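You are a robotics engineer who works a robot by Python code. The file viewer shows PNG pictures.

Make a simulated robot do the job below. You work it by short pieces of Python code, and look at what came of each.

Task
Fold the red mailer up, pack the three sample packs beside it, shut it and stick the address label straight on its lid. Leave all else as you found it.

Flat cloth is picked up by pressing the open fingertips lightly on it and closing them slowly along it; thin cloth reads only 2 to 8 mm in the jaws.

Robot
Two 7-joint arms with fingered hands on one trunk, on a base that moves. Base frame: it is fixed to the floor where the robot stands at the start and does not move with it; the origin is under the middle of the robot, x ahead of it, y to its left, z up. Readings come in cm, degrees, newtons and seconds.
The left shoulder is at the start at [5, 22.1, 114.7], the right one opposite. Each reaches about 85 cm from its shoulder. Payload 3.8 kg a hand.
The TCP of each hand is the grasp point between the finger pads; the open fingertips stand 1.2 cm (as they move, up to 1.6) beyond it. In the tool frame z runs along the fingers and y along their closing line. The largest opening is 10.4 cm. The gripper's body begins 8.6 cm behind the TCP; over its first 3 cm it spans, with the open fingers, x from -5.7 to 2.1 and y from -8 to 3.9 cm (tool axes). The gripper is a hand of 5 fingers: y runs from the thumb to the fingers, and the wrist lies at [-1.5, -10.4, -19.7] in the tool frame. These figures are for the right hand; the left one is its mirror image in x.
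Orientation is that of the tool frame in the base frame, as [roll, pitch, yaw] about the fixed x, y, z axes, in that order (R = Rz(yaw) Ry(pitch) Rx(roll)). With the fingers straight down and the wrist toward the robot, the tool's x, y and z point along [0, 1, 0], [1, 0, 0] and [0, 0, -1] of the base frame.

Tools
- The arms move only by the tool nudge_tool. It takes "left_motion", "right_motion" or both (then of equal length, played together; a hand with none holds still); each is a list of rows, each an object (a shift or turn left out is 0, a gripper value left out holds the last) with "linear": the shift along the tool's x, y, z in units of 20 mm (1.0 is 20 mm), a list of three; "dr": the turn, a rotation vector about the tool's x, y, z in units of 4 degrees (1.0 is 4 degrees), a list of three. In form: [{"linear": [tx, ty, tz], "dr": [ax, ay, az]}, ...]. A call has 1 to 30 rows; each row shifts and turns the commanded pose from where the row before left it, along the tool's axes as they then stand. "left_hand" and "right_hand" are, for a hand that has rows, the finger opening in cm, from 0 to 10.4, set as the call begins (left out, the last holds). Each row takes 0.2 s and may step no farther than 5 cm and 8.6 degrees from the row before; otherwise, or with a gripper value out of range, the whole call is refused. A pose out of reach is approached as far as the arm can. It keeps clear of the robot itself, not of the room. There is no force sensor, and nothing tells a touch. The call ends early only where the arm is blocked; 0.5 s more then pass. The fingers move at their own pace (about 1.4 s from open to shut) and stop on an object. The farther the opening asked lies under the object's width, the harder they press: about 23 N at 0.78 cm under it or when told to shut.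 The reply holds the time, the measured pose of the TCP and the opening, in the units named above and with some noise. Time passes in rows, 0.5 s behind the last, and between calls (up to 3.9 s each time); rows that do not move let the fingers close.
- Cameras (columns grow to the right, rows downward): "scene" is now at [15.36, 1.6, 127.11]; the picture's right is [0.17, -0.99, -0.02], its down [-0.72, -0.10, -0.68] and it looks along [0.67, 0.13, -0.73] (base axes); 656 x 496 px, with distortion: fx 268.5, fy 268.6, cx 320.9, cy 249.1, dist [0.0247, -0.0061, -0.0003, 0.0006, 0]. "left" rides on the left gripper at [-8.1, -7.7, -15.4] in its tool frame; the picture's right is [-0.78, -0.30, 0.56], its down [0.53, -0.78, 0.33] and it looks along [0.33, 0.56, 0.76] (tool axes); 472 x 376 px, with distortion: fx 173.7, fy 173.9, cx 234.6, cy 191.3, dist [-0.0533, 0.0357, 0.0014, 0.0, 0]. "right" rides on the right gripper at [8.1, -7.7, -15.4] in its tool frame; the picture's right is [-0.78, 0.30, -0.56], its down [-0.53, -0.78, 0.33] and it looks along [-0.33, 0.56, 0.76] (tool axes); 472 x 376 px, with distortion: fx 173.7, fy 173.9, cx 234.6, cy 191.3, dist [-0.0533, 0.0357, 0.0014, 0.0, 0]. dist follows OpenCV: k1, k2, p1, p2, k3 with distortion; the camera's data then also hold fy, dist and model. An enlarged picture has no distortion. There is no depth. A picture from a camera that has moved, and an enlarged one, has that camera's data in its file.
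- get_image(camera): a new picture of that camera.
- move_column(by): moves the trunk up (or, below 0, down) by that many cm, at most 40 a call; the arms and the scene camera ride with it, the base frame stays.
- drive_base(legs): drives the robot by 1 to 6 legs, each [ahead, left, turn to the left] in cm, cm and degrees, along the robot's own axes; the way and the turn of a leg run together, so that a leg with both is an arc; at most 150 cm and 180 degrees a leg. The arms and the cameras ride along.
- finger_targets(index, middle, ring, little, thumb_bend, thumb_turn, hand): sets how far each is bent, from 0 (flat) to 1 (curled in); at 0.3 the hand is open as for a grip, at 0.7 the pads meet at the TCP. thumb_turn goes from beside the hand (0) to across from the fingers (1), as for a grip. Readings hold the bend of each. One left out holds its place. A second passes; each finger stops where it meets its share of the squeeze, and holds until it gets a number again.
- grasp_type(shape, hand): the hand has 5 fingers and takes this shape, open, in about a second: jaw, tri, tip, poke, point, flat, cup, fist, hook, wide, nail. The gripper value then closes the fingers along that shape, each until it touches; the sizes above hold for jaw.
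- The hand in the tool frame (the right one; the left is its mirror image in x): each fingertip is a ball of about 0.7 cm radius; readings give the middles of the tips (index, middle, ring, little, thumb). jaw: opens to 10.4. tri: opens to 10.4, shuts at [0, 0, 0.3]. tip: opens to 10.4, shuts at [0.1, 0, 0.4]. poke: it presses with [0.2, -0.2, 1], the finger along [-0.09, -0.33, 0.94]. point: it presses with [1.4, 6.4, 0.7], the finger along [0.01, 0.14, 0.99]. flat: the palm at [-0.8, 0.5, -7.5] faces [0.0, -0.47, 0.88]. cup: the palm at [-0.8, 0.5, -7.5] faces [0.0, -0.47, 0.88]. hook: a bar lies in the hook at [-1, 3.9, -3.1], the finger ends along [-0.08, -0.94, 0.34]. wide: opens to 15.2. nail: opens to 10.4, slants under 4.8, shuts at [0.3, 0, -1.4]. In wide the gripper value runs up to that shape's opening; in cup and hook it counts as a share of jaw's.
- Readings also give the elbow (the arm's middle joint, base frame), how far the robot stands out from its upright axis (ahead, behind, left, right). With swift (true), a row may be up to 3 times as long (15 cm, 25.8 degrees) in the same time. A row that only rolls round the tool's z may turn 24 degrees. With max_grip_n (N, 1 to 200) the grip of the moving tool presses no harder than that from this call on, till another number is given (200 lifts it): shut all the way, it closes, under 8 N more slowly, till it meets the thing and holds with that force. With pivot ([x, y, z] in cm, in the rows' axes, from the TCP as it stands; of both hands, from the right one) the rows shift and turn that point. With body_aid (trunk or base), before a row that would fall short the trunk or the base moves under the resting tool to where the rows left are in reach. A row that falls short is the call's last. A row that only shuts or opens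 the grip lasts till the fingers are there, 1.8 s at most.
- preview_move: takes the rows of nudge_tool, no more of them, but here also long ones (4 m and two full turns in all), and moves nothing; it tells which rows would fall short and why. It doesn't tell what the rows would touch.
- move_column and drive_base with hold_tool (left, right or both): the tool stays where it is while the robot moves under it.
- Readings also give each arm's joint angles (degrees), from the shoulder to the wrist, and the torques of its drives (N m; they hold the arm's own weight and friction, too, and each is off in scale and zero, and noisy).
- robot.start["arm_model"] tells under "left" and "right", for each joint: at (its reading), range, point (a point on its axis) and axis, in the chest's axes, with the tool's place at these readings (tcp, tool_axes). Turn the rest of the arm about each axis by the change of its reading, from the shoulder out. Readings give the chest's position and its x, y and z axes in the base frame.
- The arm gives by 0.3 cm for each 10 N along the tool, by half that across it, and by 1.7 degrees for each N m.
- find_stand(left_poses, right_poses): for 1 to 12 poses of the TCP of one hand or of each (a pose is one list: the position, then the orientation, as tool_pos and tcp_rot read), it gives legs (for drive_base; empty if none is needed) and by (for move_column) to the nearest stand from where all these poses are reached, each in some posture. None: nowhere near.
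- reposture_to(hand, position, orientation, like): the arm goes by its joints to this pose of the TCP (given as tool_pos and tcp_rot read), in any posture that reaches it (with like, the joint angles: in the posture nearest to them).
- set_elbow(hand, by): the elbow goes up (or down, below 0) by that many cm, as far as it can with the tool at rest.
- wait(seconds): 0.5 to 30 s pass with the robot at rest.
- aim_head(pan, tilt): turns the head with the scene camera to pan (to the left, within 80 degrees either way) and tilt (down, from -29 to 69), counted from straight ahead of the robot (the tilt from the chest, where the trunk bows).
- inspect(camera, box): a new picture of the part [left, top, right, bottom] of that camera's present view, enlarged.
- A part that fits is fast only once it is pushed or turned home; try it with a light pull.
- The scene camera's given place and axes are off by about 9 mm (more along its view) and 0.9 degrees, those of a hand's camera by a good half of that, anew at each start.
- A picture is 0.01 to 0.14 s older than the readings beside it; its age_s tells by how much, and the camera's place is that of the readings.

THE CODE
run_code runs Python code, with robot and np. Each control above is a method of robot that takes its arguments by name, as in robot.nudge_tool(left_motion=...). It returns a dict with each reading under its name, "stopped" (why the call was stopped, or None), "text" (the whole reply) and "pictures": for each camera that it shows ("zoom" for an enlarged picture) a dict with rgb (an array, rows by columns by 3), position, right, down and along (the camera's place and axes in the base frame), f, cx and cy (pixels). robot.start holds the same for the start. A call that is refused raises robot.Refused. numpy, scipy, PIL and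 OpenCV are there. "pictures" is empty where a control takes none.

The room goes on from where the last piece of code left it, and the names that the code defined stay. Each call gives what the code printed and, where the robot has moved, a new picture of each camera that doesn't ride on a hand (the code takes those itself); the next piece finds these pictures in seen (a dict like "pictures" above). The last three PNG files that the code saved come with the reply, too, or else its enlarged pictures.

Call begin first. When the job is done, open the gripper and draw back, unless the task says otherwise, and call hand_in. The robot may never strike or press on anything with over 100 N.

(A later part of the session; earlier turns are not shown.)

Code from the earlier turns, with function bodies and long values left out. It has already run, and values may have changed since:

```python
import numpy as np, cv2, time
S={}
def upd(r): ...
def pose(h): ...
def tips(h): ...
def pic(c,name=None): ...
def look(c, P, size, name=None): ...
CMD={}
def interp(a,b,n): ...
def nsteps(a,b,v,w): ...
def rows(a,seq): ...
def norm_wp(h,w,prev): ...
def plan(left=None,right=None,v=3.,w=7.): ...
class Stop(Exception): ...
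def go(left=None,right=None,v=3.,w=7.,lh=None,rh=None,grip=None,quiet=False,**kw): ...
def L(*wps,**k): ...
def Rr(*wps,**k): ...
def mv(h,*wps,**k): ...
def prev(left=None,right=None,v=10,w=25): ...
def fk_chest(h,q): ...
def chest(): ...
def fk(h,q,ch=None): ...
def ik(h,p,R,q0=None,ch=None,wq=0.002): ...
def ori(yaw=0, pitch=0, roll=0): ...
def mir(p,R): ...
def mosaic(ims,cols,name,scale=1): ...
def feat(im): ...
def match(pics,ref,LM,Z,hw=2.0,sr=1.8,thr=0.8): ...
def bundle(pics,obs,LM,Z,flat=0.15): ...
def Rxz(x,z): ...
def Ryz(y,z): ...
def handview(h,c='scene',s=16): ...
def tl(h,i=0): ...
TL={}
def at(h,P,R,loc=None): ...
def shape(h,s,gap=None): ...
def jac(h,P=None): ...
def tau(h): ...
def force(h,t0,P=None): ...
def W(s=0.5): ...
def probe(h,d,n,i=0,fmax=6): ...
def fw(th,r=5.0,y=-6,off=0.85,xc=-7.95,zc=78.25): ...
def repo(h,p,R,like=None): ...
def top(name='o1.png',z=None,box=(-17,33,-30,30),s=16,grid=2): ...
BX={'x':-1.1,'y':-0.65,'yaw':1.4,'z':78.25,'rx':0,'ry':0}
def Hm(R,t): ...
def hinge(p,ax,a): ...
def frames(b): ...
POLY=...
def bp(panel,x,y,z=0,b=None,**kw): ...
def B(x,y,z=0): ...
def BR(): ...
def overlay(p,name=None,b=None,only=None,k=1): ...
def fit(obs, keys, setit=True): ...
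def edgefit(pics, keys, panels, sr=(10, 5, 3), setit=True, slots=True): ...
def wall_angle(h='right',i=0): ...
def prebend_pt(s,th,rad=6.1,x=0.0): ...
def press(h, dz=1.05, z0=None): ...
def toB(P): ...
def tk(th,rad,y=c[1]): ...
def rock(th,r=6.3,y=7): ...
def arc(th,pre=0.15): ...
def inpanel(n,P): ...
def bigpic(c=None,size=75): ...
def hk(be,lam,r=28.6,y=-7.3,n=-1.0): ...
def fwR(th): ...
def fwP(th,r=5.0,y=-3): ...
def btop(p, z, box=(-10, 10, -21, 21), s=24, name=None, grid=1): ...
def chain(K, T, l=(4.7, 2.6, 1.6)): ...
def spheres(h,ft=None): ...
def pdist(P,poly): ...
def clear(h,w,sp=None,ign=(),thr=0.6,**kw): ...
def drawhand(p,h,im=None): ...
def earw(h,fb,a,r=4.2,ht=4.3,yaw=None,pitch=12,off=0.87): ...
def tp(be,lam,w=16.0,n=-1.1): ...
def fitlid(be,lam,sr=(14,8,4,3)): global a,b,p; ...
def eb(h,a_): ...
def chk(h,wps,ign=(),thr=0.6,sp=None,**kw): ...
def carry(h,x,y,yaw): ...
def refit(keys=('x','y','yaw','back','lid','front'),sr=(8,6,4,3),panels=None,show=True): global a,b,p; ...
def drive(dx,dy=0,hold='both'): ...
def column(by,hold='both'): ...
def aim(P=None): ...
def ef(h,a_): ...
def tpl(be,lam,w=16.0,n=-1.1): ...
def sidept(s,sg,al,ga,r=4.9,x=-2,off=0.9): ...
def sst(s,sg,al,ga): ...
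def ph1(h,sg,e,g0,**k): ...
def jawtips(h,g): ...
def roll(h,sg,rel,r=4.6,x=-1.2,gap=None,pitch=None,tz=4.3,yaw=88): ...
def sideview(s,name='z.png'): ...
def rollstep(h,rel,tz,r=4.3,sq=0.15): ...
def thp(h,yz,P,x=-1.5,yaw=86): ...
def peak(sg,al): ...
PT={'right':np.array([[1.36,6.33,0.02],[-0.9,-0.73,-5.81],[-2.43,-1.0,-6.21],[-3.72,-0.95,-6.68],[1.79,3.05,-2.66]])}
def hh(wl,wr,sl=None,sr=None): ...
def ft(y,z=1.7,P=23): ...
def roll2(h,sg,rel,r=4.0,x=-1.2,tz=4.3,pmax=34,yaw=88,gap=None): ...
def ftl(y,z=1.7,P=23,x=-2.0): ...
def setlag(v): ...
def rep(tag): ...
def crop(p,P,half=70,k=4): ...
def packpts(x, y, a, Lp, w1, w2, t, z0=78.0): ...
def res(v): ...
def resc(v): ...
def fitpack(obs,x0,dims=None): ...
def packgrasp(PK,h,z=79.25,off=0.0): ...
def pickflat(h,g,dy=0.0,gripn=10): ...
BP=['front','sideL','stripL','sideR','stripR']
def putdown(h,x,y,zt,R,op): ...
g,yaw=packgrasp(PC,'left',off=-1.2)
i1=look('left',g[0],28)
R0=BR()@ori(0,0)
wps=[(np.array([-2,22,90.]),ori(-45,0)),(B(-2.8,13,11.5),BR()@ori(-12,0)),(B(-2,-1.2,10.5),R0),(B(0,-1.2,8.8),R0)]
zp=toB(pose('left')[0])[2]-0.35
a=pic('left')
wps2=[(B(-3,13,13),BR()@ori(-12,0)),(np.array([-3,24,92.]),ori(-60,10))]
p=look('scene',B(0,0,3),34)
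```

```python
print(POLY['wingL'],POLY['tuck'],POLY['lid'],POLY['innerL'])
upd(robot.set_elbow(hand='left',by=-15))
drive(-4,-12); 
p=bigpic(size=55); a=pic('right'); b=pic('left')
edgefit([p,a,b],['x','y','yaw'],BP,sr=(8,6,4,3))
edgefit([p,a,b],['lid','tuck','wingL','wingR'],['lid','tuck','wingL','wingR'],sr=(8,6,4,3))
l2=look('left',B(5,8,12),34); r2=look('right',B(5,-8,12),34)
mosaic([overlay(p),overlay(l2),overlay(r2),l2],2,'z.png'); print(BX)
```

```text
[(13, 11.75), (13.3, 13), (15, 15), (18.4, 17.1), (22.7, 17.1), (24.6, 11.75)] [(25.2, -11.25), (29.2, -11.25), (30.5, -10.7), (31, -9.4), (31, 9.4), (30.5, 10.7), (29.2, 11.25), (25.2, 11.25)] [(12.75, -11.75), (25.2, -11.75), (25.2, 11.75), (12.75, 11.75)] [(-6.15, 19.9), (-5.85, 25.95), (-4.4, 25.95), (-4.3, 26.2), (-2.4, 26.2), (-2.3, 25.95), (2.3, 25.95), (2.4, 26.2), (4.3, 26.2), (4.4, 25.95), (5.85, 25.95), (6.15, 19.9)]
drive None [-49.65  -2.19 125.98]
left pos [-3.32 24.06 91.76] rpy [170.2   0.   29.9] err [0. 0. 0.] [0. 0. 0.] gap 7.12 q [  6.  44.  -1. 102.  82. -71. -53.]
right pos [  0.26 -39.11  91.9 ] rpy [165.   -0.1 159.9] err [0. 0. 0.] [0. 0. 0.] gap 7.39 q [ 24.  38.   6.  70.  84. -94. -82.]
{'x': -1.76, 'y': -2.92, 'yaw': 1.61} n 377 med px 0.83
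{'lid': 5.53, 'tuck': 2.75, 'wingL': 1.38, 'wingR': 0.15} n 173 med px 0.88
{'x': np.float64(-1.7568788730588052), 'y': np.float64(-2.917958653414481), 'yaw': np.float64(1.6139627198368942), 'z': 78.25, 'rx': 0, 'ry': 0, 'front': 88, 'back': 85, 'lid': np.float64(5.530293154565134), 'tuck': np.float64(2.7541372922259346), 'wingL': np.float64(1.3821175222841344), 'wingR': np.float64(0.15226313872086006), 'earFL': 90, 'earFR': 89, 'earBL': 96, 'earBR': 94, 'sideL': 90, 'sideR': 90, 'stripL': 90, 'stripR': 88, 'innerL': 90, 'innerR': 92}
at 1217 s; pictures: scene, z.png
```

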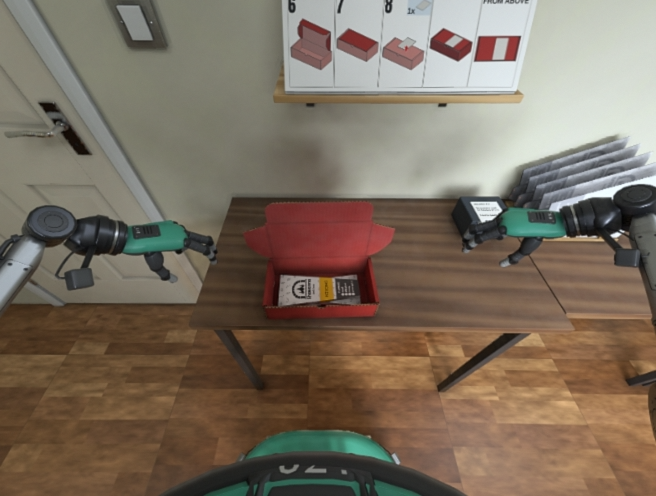

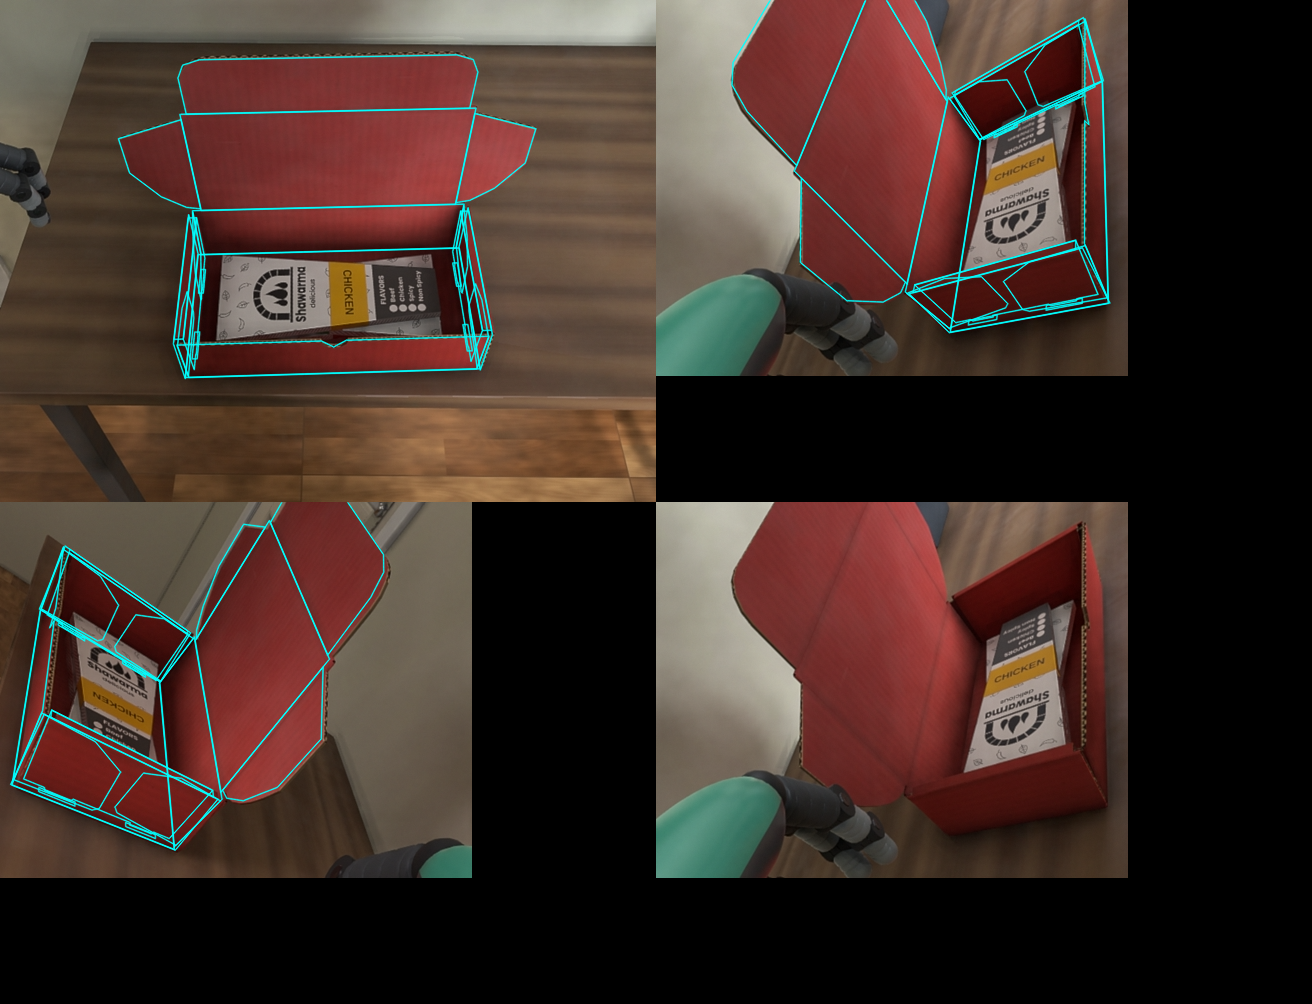

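```python
def clampw(h,s_,y,P): return (bp('lid',s_,y,0)+np.array([0,0,0.35]),BR()@ori(0,P))
sp0=spheres('right',jawtips('right',0.3))
for s_ in (24.6,23.8):
    for P in (-8,0,8,15):
        w=clampw('right',s_,5,P); print(s_,P,clear('right',w,sp=sp0,thr=0.3,ign=[(f+k,'') for f in('index','middle','ring','little','thumb') for k in '3']),np.round(ik('right',*w,q0=np.array([35,-8,-68,83,-6,-87,67.]))[0]))
def wingw(h,th,r=4.4,s_=20.8,off=0.87,P=40,yaw=None):
    s=1 if h=='left' else -1; n='wing'+('L' if s>0 else 'R')
    if yaw is None: yaw=np.interp(th,[0,60,125],[98,85,65])
    return at(h,bp(n,s_,s*(11.75+r),-off,**{n:th}),BR()@ori(-s*yaw,P),PT[h][0])
spL=spheres('left',PT['left'])
for th in (0,15,30,60,90,110,125):
    w=wingw('left',th); print(th,clear('left',w,sp=spL,wingL=th),hh(w,clampw('right',24.2,5,0),sl=spL,sr=sp0),np.round(ik('left',*w)[0]),clear('right',clampw('right',24.2,5,0),sp=sp0,wingL=th,ign=[('','lid'),('','tuck')],thr=2))
```

```text
24.6 -8  [ 49.   2. -48.  83.  15. -93.  46.]
24.6 0  [ 46.   5. -51.  90.   9. -89.  49.]
24.6 8 index2/tuck 0.2 middle2/tuck 0.3 [ 44.   8. -55.  95.   3. -85.  54.]
24.6 15 index1/tuck -0.0 index2/tuck 0.0 middle2/tuck 0.1 middle1/tuck 0.2 [ 42.  11. -58.  98.  -4. -82.  58.]
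23.8 -8 thumb1/tuck 0.1 [ 49.   2. -48.  82.  15. -92.  46.]
23.8 0  [ 46.   5. -52.  89.   9. -88.  50.]
23.8 8 index2/tuck 0.2 index2/lid 0.2 middle2/tuck 0.3 middle2/lid 0.3 [ 44.   8. -55.  94.   2. -84.  54.]
23.8 15 index1/tuck -0.1 index2/tuck -0.0 index2/lid 0.1 middle2/tuck 0.1 middle1/tuck 0.1 middle2/lid 0.2 [ 42.  11. -58.  98.  -4. -81.  58.]
0 index3/wingL 0.0 index2/wingL 0.3 ('index3', 'index3', np.float64(9.7)) [  60.   18.  -12.   11.   89. -102. -117.] 
15 index3/wingL 0.0 index2/wingL 0.6 ('index3', 'index3', np.float64(9.8)) [  58.   18.   -8.   11.   87. -102. -117.] 
30 index3/wingL 0.0 ('index3', 'index3', np.float64(9.8)) [  53.   19.   -4.   18.   88. -101. -113.] 
60 index3/wingL 0.0 ('index3', 'thumb3', np.float64(9.1)) [ 30.  22.  -3.  54.  98. -92. -97.] 
90 index3/wingL 0.0 ('index3', 'thumb3', np.float64(7.6)) [ 16.  23.  -1.  74.  99. -79. -89.] 
110 index3/wingL 0.0 ('index3', 'thumb3', np.float64(6.4)) [ 10.  22.  -1.  83.  98. -71. -85.] 
125 index3/wingL 0.0 ('index3', 'thumb3', np.float64(5.4)) [  6.  21.  -1.  88.  96. -64. -82.]
at 1217 s; pictures: none, as the robot has not moved
```

```python
drive(5,0)
shape('right','jaw',4.5); shape('left','point'); TL['left']=PT['left'][0]
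wc=clampw('right',24.2,5,0)
wps=[(np.array([-4,-30,101.]),ori(40,8)),(B(1,-12,28),BR()@ori(8,3)),(wc[0]+[0,0,10],wc[1])]
prev(right=wps+[wc]); chk('right',wps+[wc],thr=0.8); print([np.round(ik('right',*w)[0]) for w in wps])
```

```text
drive None [-44.41  -2.35 126.15]
left pos [-3.27 24.19 91.63] rpy [170.2   0.   30. ] err [0. 0. 0.] [0. 0. 0.] gap 7.12 q [ -8.  46.   7. 112.  83. -69. -52.]
right pos [  0.33 -39.06  91.98] rpy [165.   -0.2 159.9] err [0. 0. 0.] [0. 0. 0.] gap 7.39 q [ 11.  39.  14.  83.  87. -94. -79.]
right jaw [[0.63, 2.98, 0.4], [-1.16, 2.97, 0.36], [-2.77, 3.08, 0.0], [-4.36, 3.18, -1.14], [0.02, -3.06, 0.3]] 4.52
left point [[-1.34, 6.3, 0.0], [0.99, -0.67, -5.68], [2.55, -0.96, -6.31], [3.68, -0.94, -6.66], [-1.75, 3.09, -2.69]] 0.0
every row is in reach
right fingertips at the last pose, as now bent (base frame): [[55.3, 29.3, 95.8], [56.0, 27.7, 95.8], [56.6, 26.3, 96.2], [57.4, 24.9, 97.4], [50.0, 26.4, 95.9]]
[array([ -2.,  25.,  23., 129.,  61., -92., -30.]), array([  20.,    7.,  -15.,  134.,    7., -109.,   11.]), array([  37.,  -11.,  -35.,  104.,  -11., -107.,   31.])]
at 1224 s; pictures: scene
```

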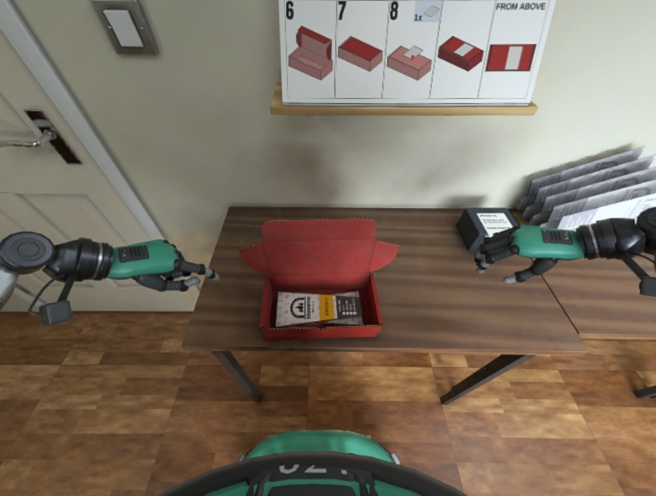

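```python
Rr(*wps,v=3)
a=pic('right'); b=look('left',B(7,5,22),30)
print(toB(tips('right')[0]),toB(tips('right')[4]),toB(bp('tuck',31,5,0)))
mosaic([overlay(a,only=['lid','tuck'],k=1.33),overlay(b,only=['lid','tuck'])],2,'z.png')
```

```text
right pos [  5.03   2.43 106.07] rpy [180.   -0.1  91.7] err [ 0.03  0.16 -0.26] [0.1 0.  0.1] gap 4.52 q [  55.    8.  -54.  103.   19. -105.   56.]
[ 9.91  5.79 27.42] [ 3.87  5.17 27.52] [ 6.55  5.   24.52]
at 1228 s; pictures: scene, z.png
```

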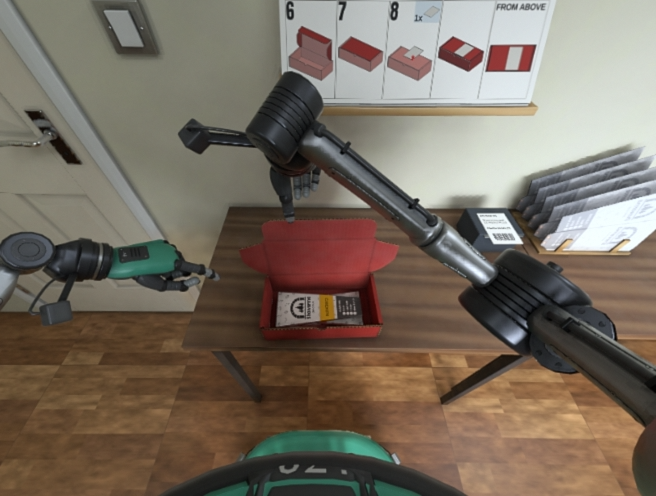

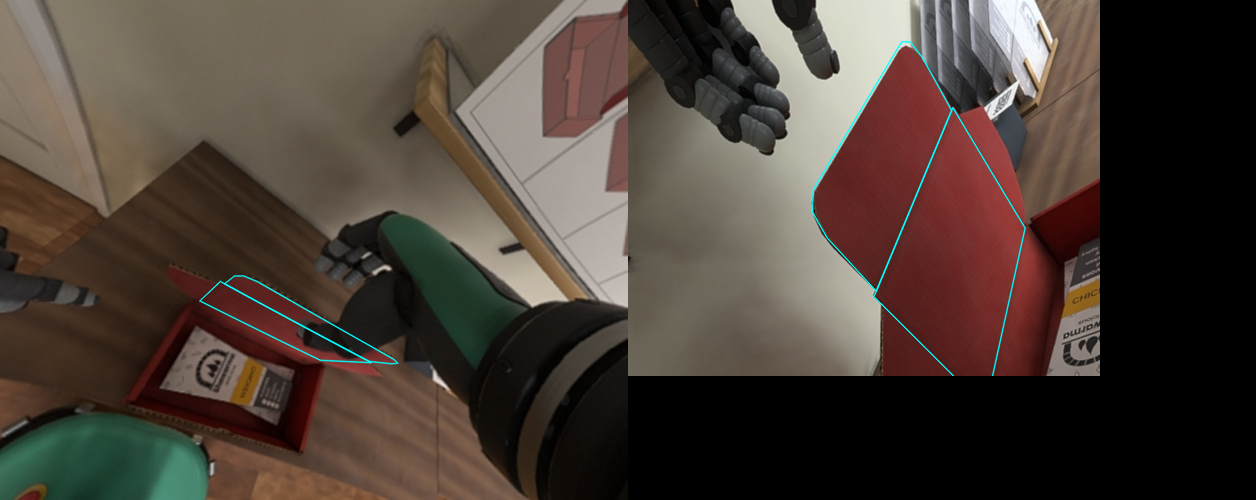

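```python
Rr(wc,v=1.2,quiet=True); tr0=tau('right')
Rr(None,None,rh=0,grip=200,quiet=True); W(1.0); print(S['right_finger_gap'],S['right_fingertips'],force('right',tr0))
Rr(CMD['right'][0]+[0,0,-0.45],v=0.3,quiet=True); print(force('right',tr0),pose('right')[0]-CMD['right'][0])
w0=wingw('left',0,off=2.0); wl=[(w0[0]+[0,6,0.5],w0[1]),w0]
prev(left=wl+[wingw('left',t) for t in range(0,130,10)]); chk('left',wl,thr=0.8); print([np.round(ik('left',*w)[0]) for w in wl])
```

```text
0.02 [[0.48, 0.25, 0.46], [-1.08, 0.29, 0.28], [-2.71, 0.2, 0.05], [-4.24, 0.06, -1.32], [-0.05, -0.92, 0.23]] [-0.09  0.17  1.5 ]
[-0.2   0.57 -6.28] [ 0.1  -0.03  0.35]
left hand would fall short: row 2, 3 (row 2: the arm is stretched; short by 1.4 cm and 5.0 degrees; another posture of the arm reaches the last pose; with body_aid the robot looks for a place from which the rows are in reach)
left fingertips at the last pose, as now bent (base frame): [[46.9, 30.8, 92.6], [42.0, 38.7, 92.5], [42.6, 40.2, 92.8], [43.2, 41.3, 93.1], [43.6, 33.4, 92.6]]
[array([  58.,   23.,   -6.,   11.,   85., -109., -120.]), array([  57.,   18.,   -4.,   11.,   82., -106., -119.])]
at 1234 s; pictures: scene
```

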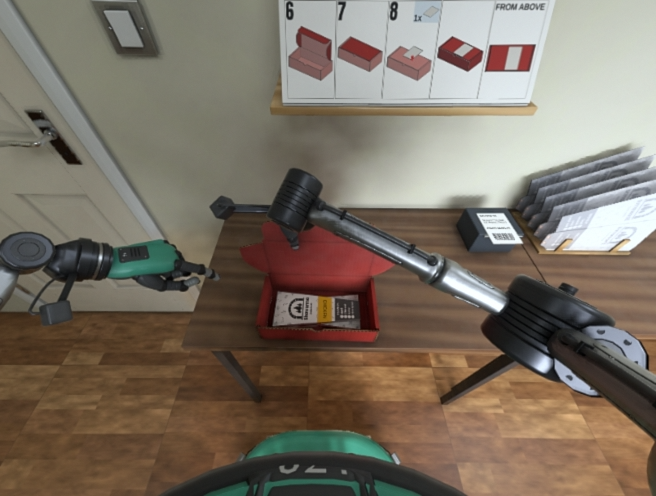

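```python
for P in (15,22,30):
    for yaw in (86,90,94):
        w=wingw('left',0,off=1.8,P=P,yaw=yaw,r=4.6); w2=(w[0]+[0,3.5,0],w[1]); q,e=ik('left',*w2)
        print(P,yaw,np.round(q),round(e,2),clear('left',wingw('left',0,P=P,yaw=yaw,r=4.6),sp=spL),hh(wingw('left',125,P=P),pose('right')))
```

```text
15 86 [ 32.  33. -10.  69.  85. -92. -83.] 0.0 index2/wingL 0.1 index3/wingL 0.1 ('index3', 'thumb3', np.float64(5.5))
15 90 [ 36.  31. -11.  63.  84. -96. -87.] 0.0 index3/wingL 0.1 index2/wingL 0.1 ('index3', 'thumb3', np.float64(5.5))
15 94 [ 40.  29. -12.  58.  83. -99. -92.] 0.0 index3/wingL 0.1 index2/wingL 0.2 ('index3', 'thumb3', np.float64(5.5))
22 86 [ 32.  31.  -7.  63.  89. -93. -89.] 0.0 index3/wingL 0.1 index2/wingL 0.1 ('index3', 'thumb3', np.float64(5.5))
22 90 [ 37.  29.  -8.  57.  88. -97. -93.] 0.0 index3/wingL 0.1 index2/wingL 0.2 ('index3', 'thumb3', np.float64(5.5))
22 94 [  41.   27.  -10.   50.   86. -101.  -97.] 0.0 index3/wingL 0.1 index2/wingL 0.3 ('index3', 'thumb3', np.float64(5.5))
30 86 [ 33.  28.  -4.  55.  92. -96. -95.] 0.0 index3/wingL 0.1 index2/wingL 0.2 ('index3', 'thumb3', np.float64(5.5))
30 90 [  39.   27.   -5.   47.   90. -100.  -99.] 0.0 index3/wingL 0.1 index2/wingL 0.3 ('index3', 'thumb3', np.float64(5.5))
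30 94 [  45.   25.   -6.   38.   87. -103. -104.] 0.01 index3/wingL 0.1 index2/wingL 0.3 ('index3', 'thumb3', np.float64(5.5))
at 1234 s; pictures: none, as the robot has not moved
```

```python
def wingw(h,th,r=4.5,s_=20.8,off=0.8,P=25,yaw=None):
    s=1 if h=='left' else -1; n='wing'+('L' if s>0 else 'R')
    if yaw is None: yaw=np.interp(th,[0,60,125],[92,82,65])
    return at(h,bp(n,s_,s*(11.75+r),-off,**{n:th}),BR()@ori(-s*yaw,P),PT[h][0])
w0=wingw('left',0,off=1.9); wl=[(w0[0]+[-3,5,0.5],w0[1]),(w0[0]+[0,3.5,0.3],w0[1]),w0]
prev(left=wl+[wingw('left',t) for t in range(0,130,10)]); chk('left',wl,thr=0.8)
L(*wl,v=2,quiet=True); tl0=tau('left'); ims=[look('scene',B(6,12,14),22)]
for grp in ([0,8,16,24,32],[40,48,56,64]):
    L(*[wingw('left',t) for t in grp],v=0.6,quiet=True); BX['wingL']=grp[-1]
    print(grp[-1],force('left',tl0,tips('left')[0]),force('right',tr0))
    ims.append(overlay(look('scene',B(6,12,14),22),only=['wingL','lid']))
ims.append(overlay(look('right',B(5,10,12),26),only=['wingL','lid','front']))
mosaic(ims,2,'z.png')
```

```text
every row is in reach
left fingertips at the last pose, as now bent (base frame): [[46.8, 30.7, 92.6], [42.1, 38.4, 94.9], [42.8, 39.9, 95.3], [43.5, 40.9, 95.6], [43.6, 33.2, 93.7]]
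32 [-3.19  0.79 -0.69] [ 2.79  2.21 -7.9 ]
64 [-2.53  0.51 -1.36] [ 0.82  1.14 -6.63]
at 1241 s; pictures: scene, z.png
```

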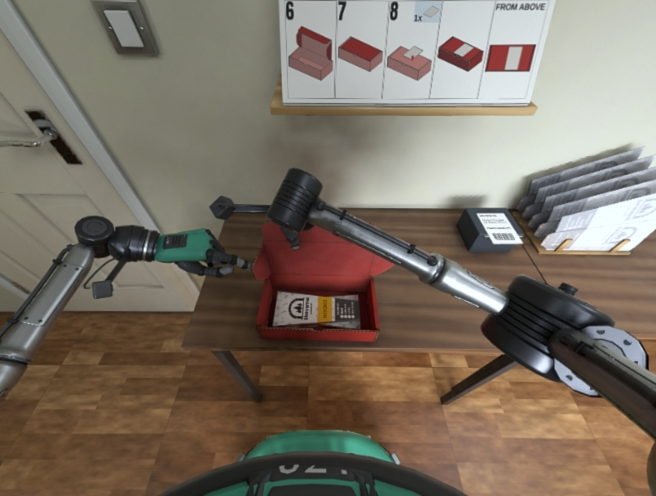

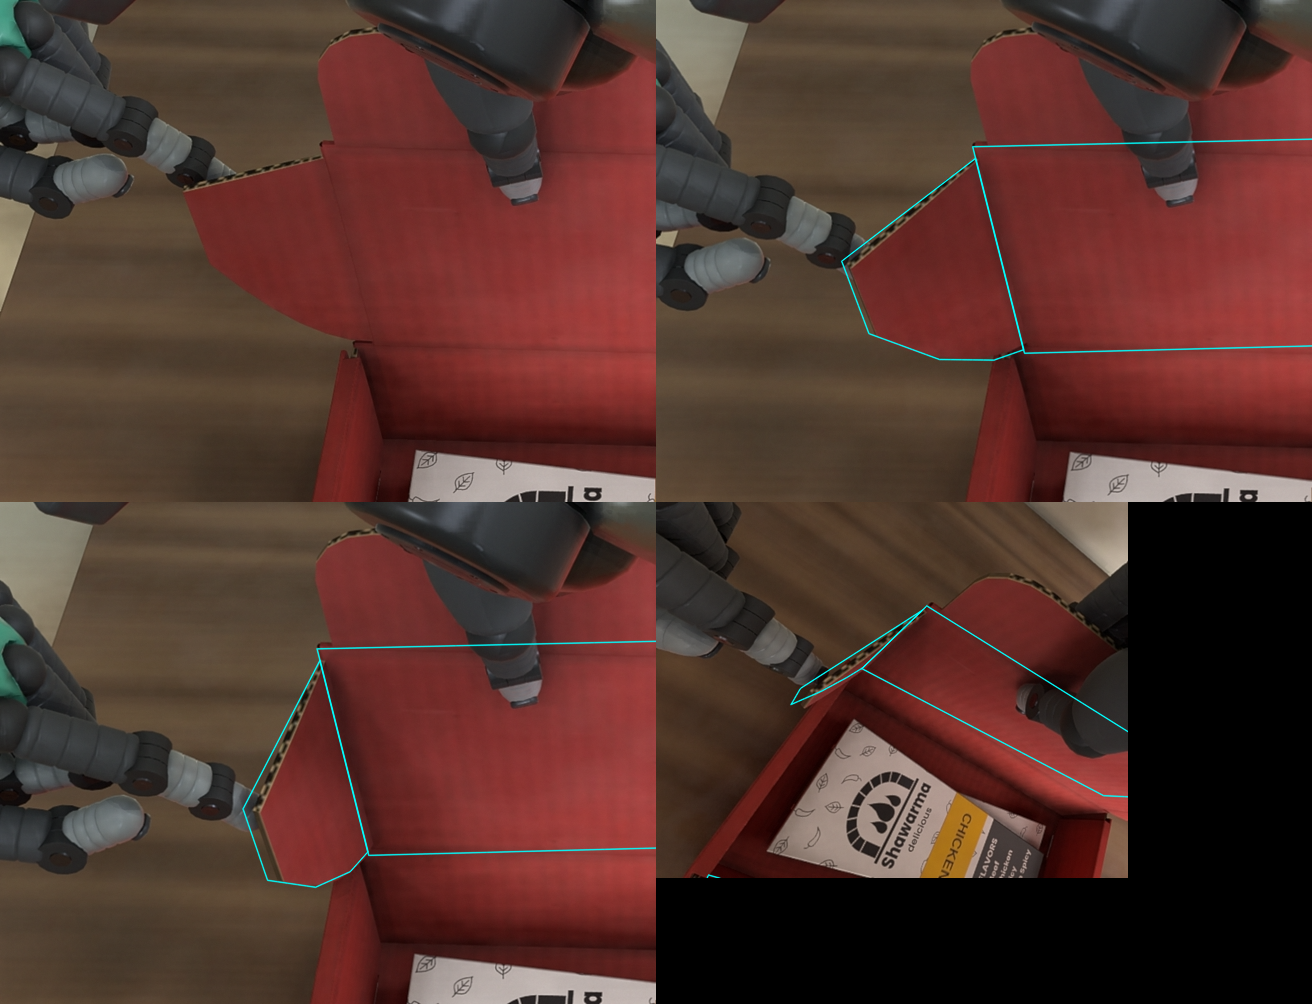

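```python
def wingfit(n,g,cams=('right','left')):
    global p,a,b
    BX[n]=g; s=1 if n=='wingL' else -1
    p=look('scene',B(5,s*10,13),24); a=look('right',B(5,s*10,13),24); b=look('left',B(5,s*10,13),24)
    edgefit([p,a,b],[n],[n],sr=(14,8,4,3))
    o=[n,'lid']
    return [overlay(p,only=o),overlay(a,only=o),overlay(b,only=o)]
p=look('scene',B(0,0,8),45); edgefit([p,pic('right'),pic('left')],['x','y','yaw'],BP,sr=(8,6,4,3)); edgefit([p,pic('right'),pic('left')],['lid'],['lid'],sr=(6,4,3))
L(*[wingw('left',t) for t in [72,80,88,96,104,110,116]],v=0.6,quiet=True); BX['wingL']=116
print(force('left',tl0,tips('left')[0])); i0=overlay(look('scene',B(5,10,13),24),only=['wingL','lid'])
L(*[wingw('left',t) for t in [106,96,86,76,66]],v=0.8,quiet=True); L(wingw('left',66,off=2.5),quiet=True)
mosaic([i0]+wingfit('wingL',88),2,'z.png')
```

```text
{'x': -2.01, 'y': -2.39, 'yaw': -1.59} n 356 med px 1.23
{'lid': 7.88} n 26 med px 1.6
[-0.69 -2.04 -3.07]
{'wingL': 79.03} n 24 med px 1.23
at 1247 s; pictures: scene, z.png
```

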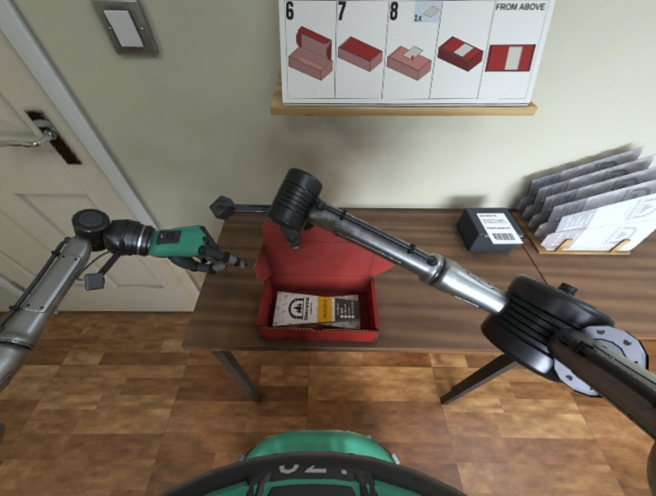

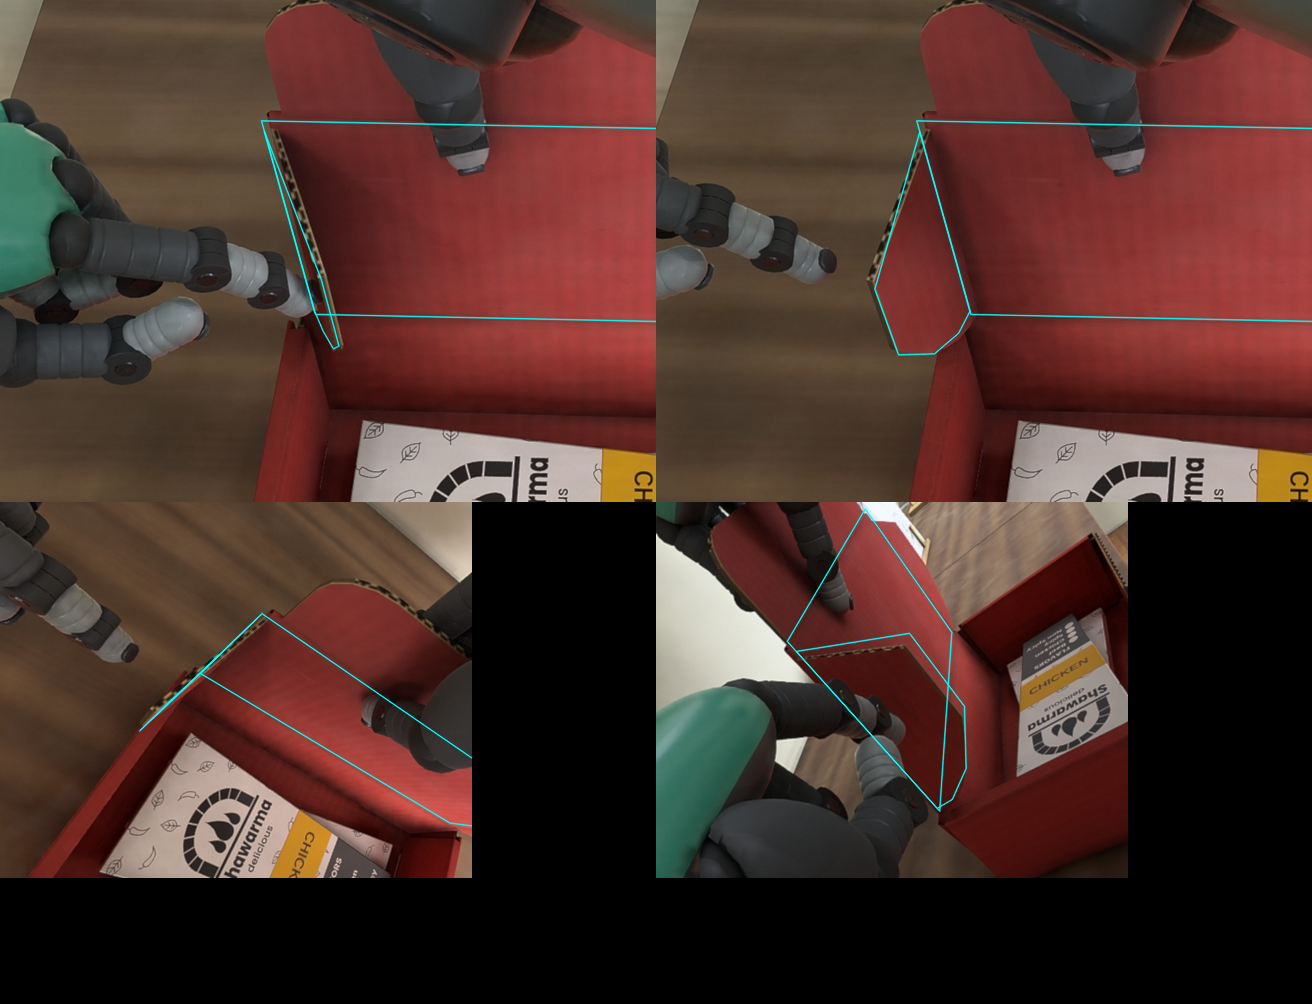

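```python
BX['lid']=6.2
def wingpush(h,t0_,t1,hold=0.0):
    ts=list(np.arange(t0_,t1,8))+[t1]
    mv(h,*[wingw(h,t,r=4.3) for t in ts],v=0.7,quiet=True)
    if hold: W(hold)
    mv(h,*[wingw(h,t,r=4.3) for t in np.arange(t1-10,74,-10)],wingw(h,75,off=2.2),v=0.8,quiet=True)
print(hh(wingw('left',135,r=4.3),pose('right')),clear('right',pose('right'),wingL=135,ign=[('','lid'),('','tuck')],thr=2),clear('left',wingw('left',135,r=4.3),wingL=135))
wingpush('left',72,131)
mosaic(wingfit('wingL',90),2,'z.png')
```

```text
('index3', 'thumb3', np.float64(4.8))  index3/wingL 0.0
{'wingL': 90.57} n 17 med px 2.02
at 1253 s; pictures: scene, z.png
```

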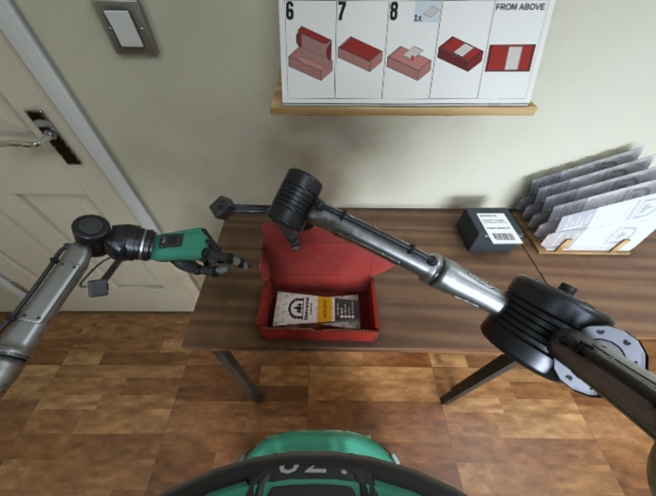

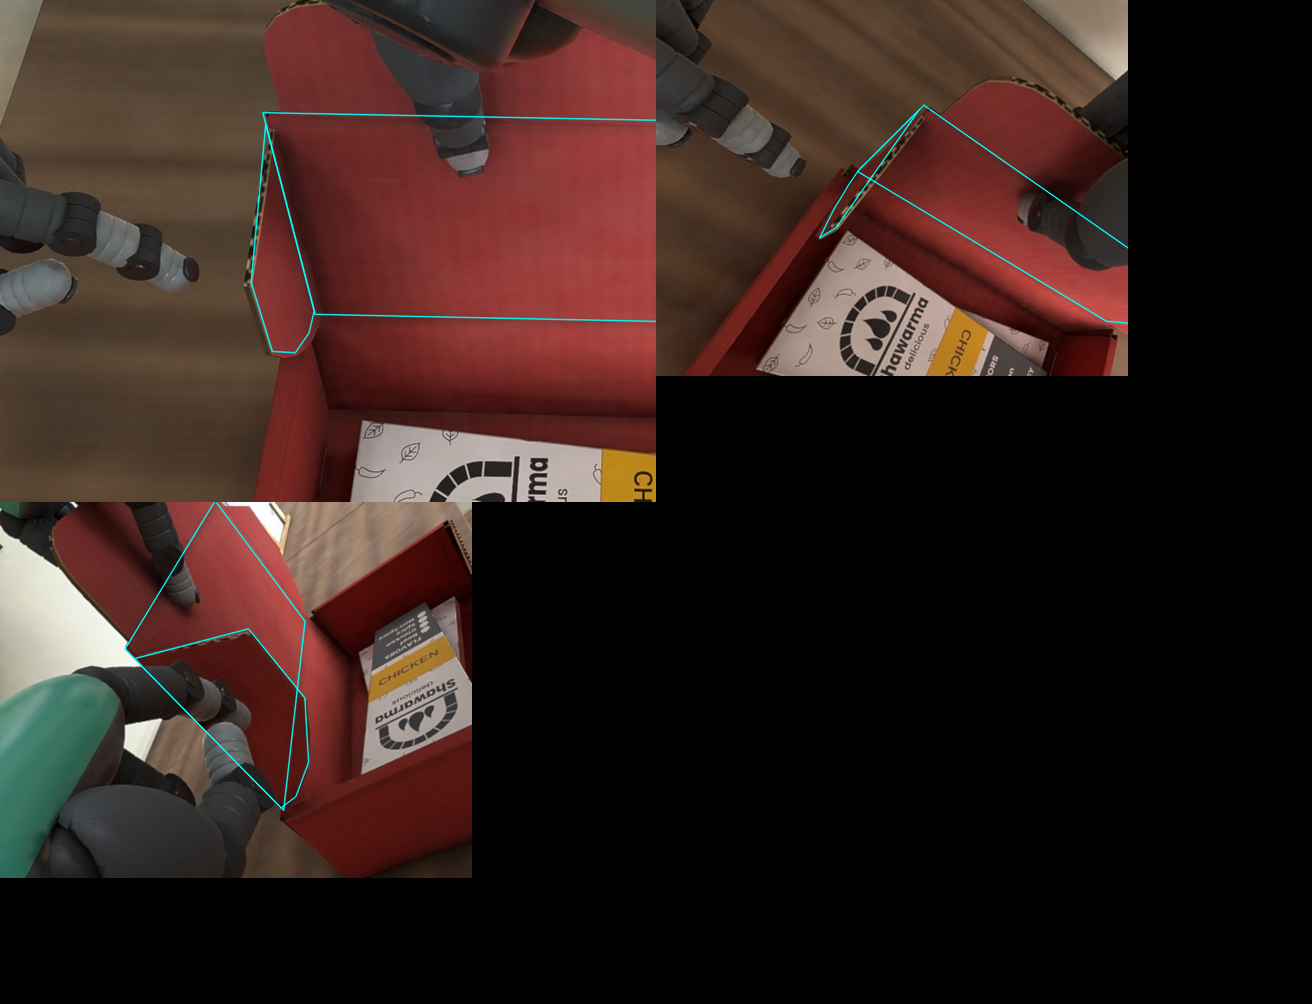

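```python
wingpush('left',80,138)
ims=wingfit('wingL',93)
X0,e0=None,None
mosaic([p,a]+ims[:2],2,'z.png')
```

```text
{'wingL': 96.91} n 20 med px 2.25
at 1259 s; pictures: scene, z.png
```

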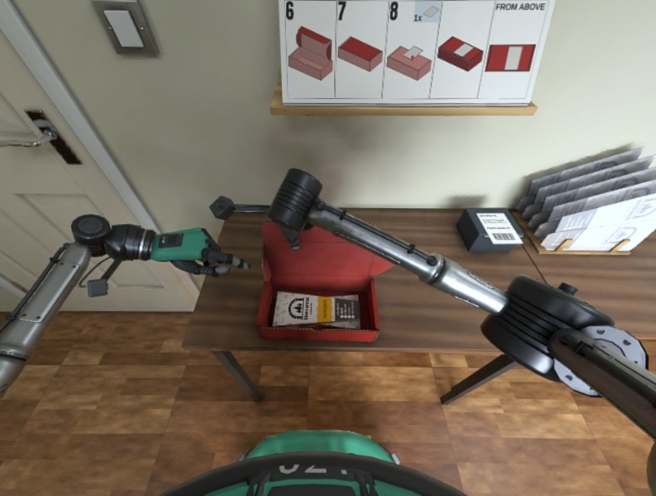

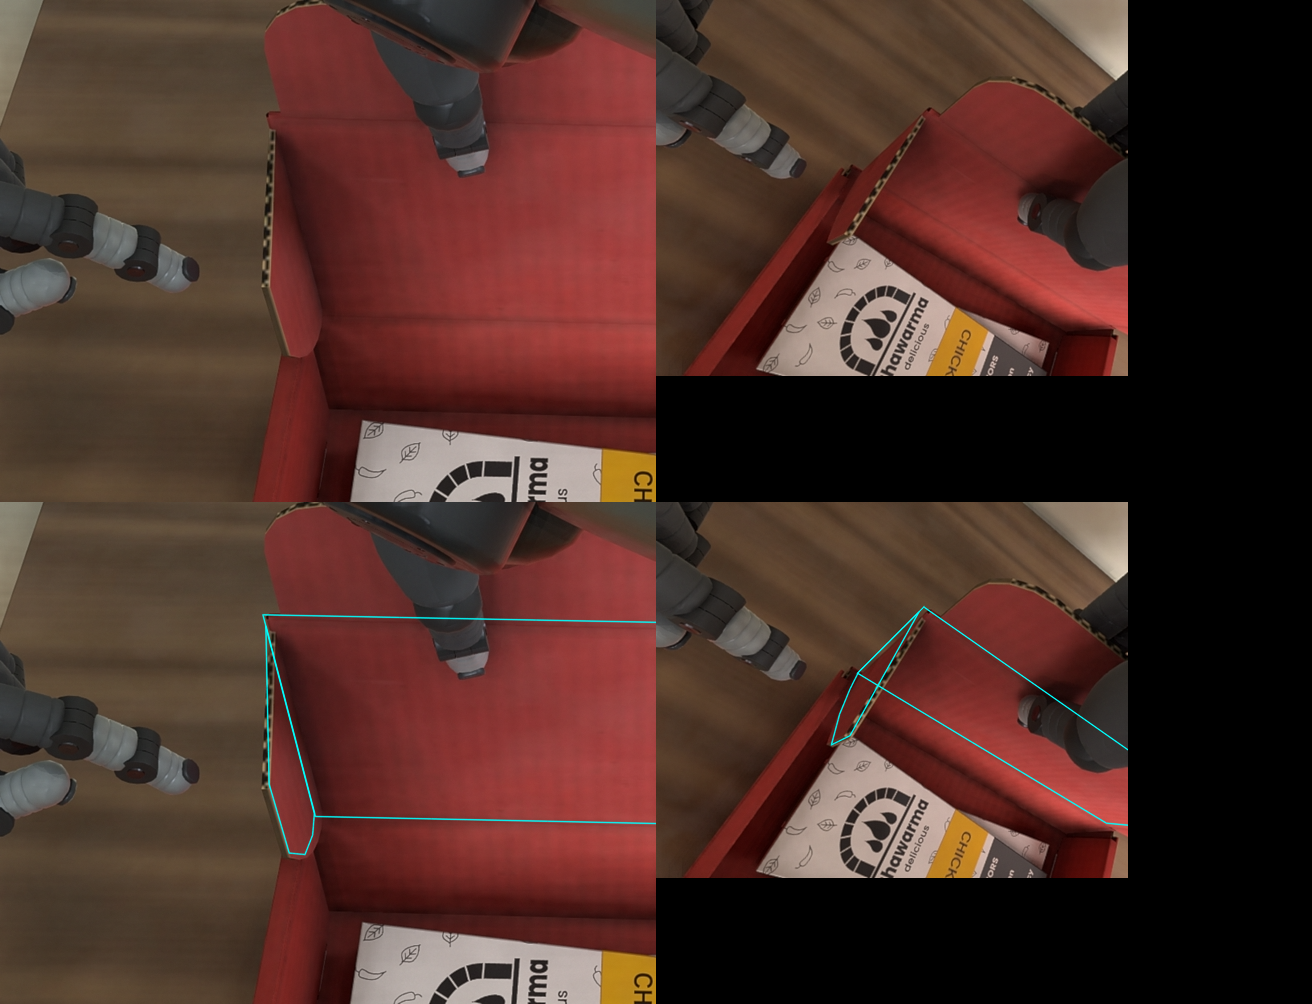

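```python
BX['wingL']=94
L(CMD['left'][0]+[-3,6,1],v=2,quiet=True)
Rr(CMD['right'][0]+[0,0,0.45],v=0.3,quiet=True); Rr(None,None,rh=4.5,quiet=True); W(0.8)
wr=[CMD['right'][0]+[0,0,10],(B(1,-12,28),BR()@ori(8,3)),(np.array([-2,-30,101.]),ori(50,12)),(np.array([0,-32,96.]),ori(75,20))]
prev(right=wr); chk('right',wr,thr=0.8); Rr(*wr,v=3)
shape('left','jaw',4.5); shape('right','point'); TL['right']=PT['right'][0]
p=bigpic(size=55); a=pic('right'); b=pic('left')
edgefit([p,a,b],['x','y','yaw'],BP,sr=(8,6,4,3)); edgefit([p,a,b],['lid','tuck'],['lid','tuck','wingR'],sr=(8,6,4,3))
wc=clampw('left',24.2,-5,0)
wl=[(np.array([-4,25,101.]),ori(-40,8)),(B(1,12,28),BR()@ori(-8,3)),(wc[0]+[0,0,10],wc[1])]
prev(left=wl+[wc]); chk('left',wl+[wc],thr=0.8); print([hh(w,pose('right'))[2] for w in wl+[wc]])
mosaic([overlay(p),overlay(a,k=1.33)],2,'z.png')
```

```text
every row is in reach
right fingertips at the last pose, as now bent (base frame): [[59.8, -3.3, 96.5], [61.4, -3.2, 96.5], [63.1, -3.0, 96.9], [64.6, -3.1, 98.1], [60.9, -8.9, 94.6]]
right pos [ -0.24 -31.99  95.95] rpy [160.2   0.  165.2] err [-0.24  0.01 -0.05] [-0.2  0.1  0.2] gap 4.39 q [ 29.  76. -42.  93. 136. -60. -87.]
left jaw [[-0.59, 2.97, 0.44], [1.13, 3.01, 0.37], [2.67, 2.99, 0.06], [4.27, 3.19, -1.22], [0.01, -3.12, 0.31]] 4.51
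right point [[1.47, 6.31, -0.03], [-0.99, -0.68, -5.7], [-2.37, -1.0, -6.22], [-3.71, -0.85, -6.56], [1.78, 3.09, -2.71]] 9.62
{'x': -2.11, 'y': -2.45, 'yaw': -2.39} n 364 med px 0.93
{'lid': 6.98, 'tuck': 2.52} n 144 med px 0.77
every row is in reach
left fingertips at the last pose, as now bent (base frame): [[58.7, 18.3, 96.0], [58.2, 20.0, 96.0], [57.7, 21.5, 96.4], [57.4, 23.0, 97.6], [52.8, 17.0, 96.1]]
[np.float64(47.1), np.float64(33.9), np.float64(18.6), np.float64(14.1)]
at 1274 s; pictures: scene, z.png
```

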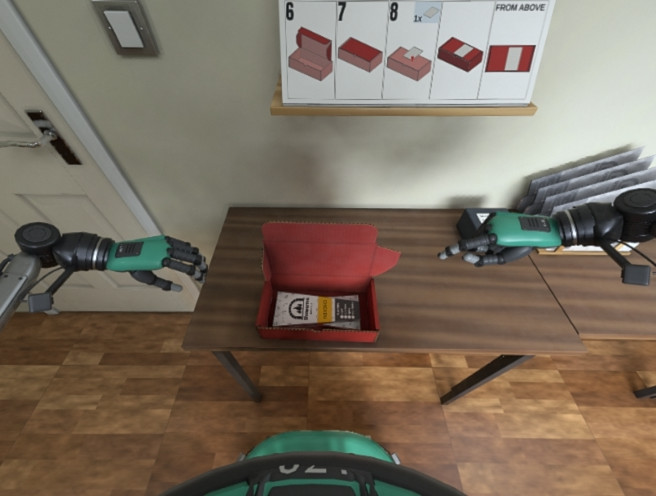

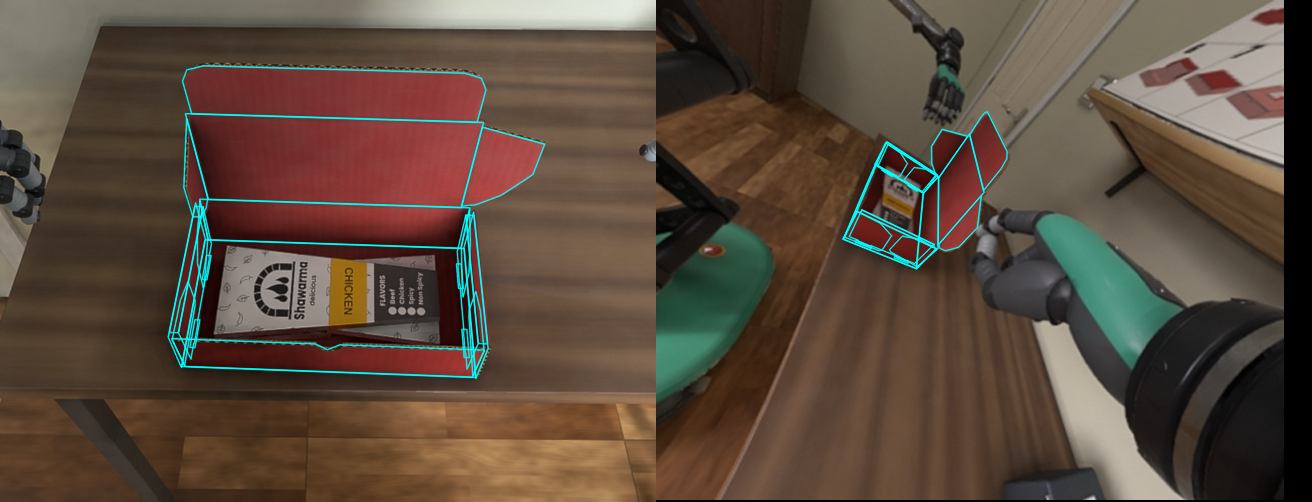

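```python
L(*wl,v=3,quiet=True); L(wc,v=1.2,quiet=True); tl0=tau('left')
L(None,None,lh=0,grip=200,quiet=True); W(1.0); print(S['left_finger_gap'],force('left',tl0))
L(CMD['left'][0]+[0,0,-0.45],v=0.3,quiet=True); print(force('left',tl0),pose('left')[0]-CMD['left'][0])
BX['yaw']+=2.5
p=look('scene',B(0,0,8),45); a=look('right',B(2,-5,10),45); b=pic('left')
edgefit([p,a,b],['x','y','yaw'],BP,sr=(10,6,4,3)); edgefit([p,a,b],['lid'],['lid','wingR'],sr=(6,4,3))
w0=wingw('right',0,off=1.9); wr=[(w0[0]+[-1,-5,0.5],w0[1]),(w0[0]+[0,-3.5,0.3],w0[1]),w0]
prev(right=wr+[wingw('right',t) for t in range(0,140,10)]); chk('right',wr,thr=0.8)
mosaic([overlay(p),overlay(a)],2,'z.png')
```

```text
0.0 [-0.28 -0.83 -0.6 ]
[ 1.17  0.37 -6.87] [-0.12 -0.25  0.62]
{'x': -2.54, 'y': -3.14, 'yaw': -0.02} n 315 med px 1.08
{'lid': 8.15} n 57 med px 1.29
every row is in reach
right fingertips at the last pose, as now bent (base frame): [[53.6, 11.9, 92.2], [55.4, 3.0, 94.4], [56.8, 2.5, 94.8], [58.0, 2.3, 95.2], [52.9, 7.9, 93.3]]
at 1285 s; pictures: scene, z.png
```

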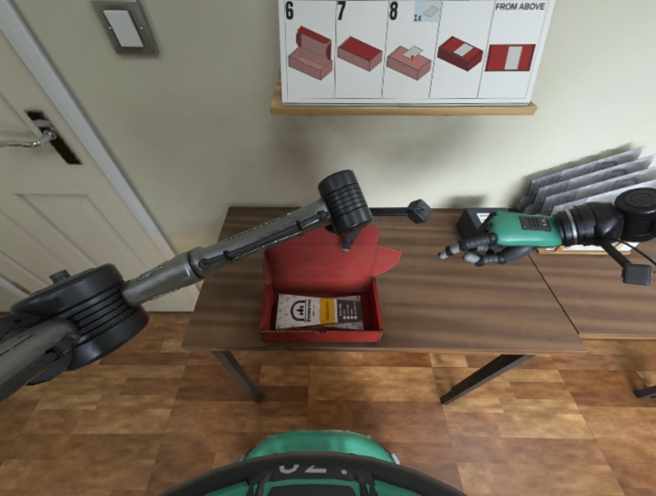

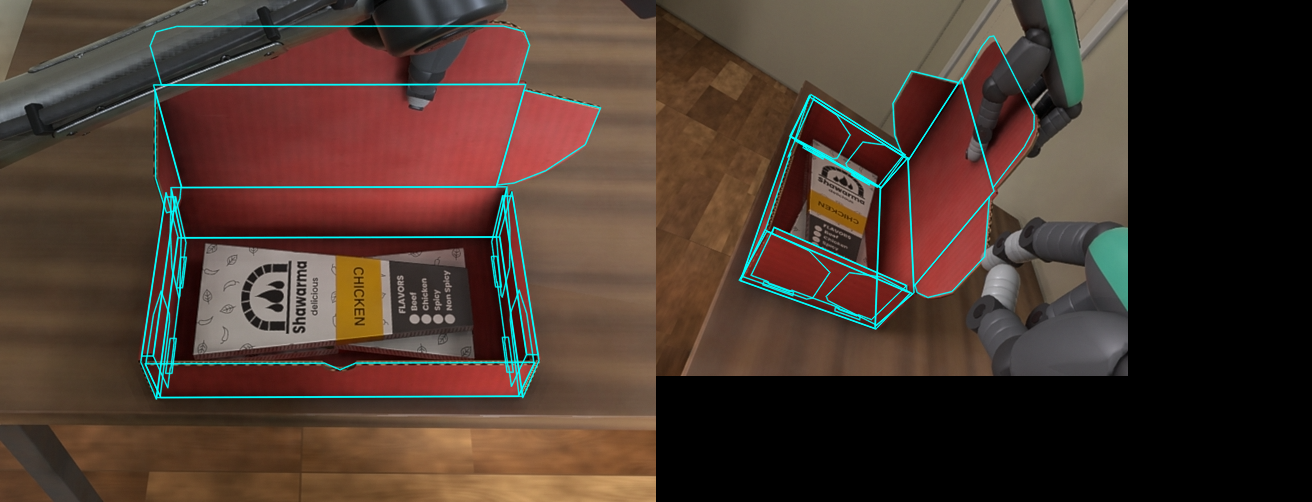

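```python
Rr(*wr,v=2,quiet=True); tr0=tau('right')
Rr(*[wingw('right',t) for t in range(0,72,8)],v=0.6,quiet=True); BX['wingR']=64
i0=overlay(look('scene',B(5,-10,13),24),only=['wingR','lid']); print(force('right',tr0,tips('right')[0]))
wingpush('right',72,132)
mosaic([i0]+wingfit('wingR',90),2,'z.png')
```

```text
[-2.85 -1.87 -0.56]
{'wingR': 86.95} n 20 med px 0.85
at 1296 s; pictures: scene, z.png
```

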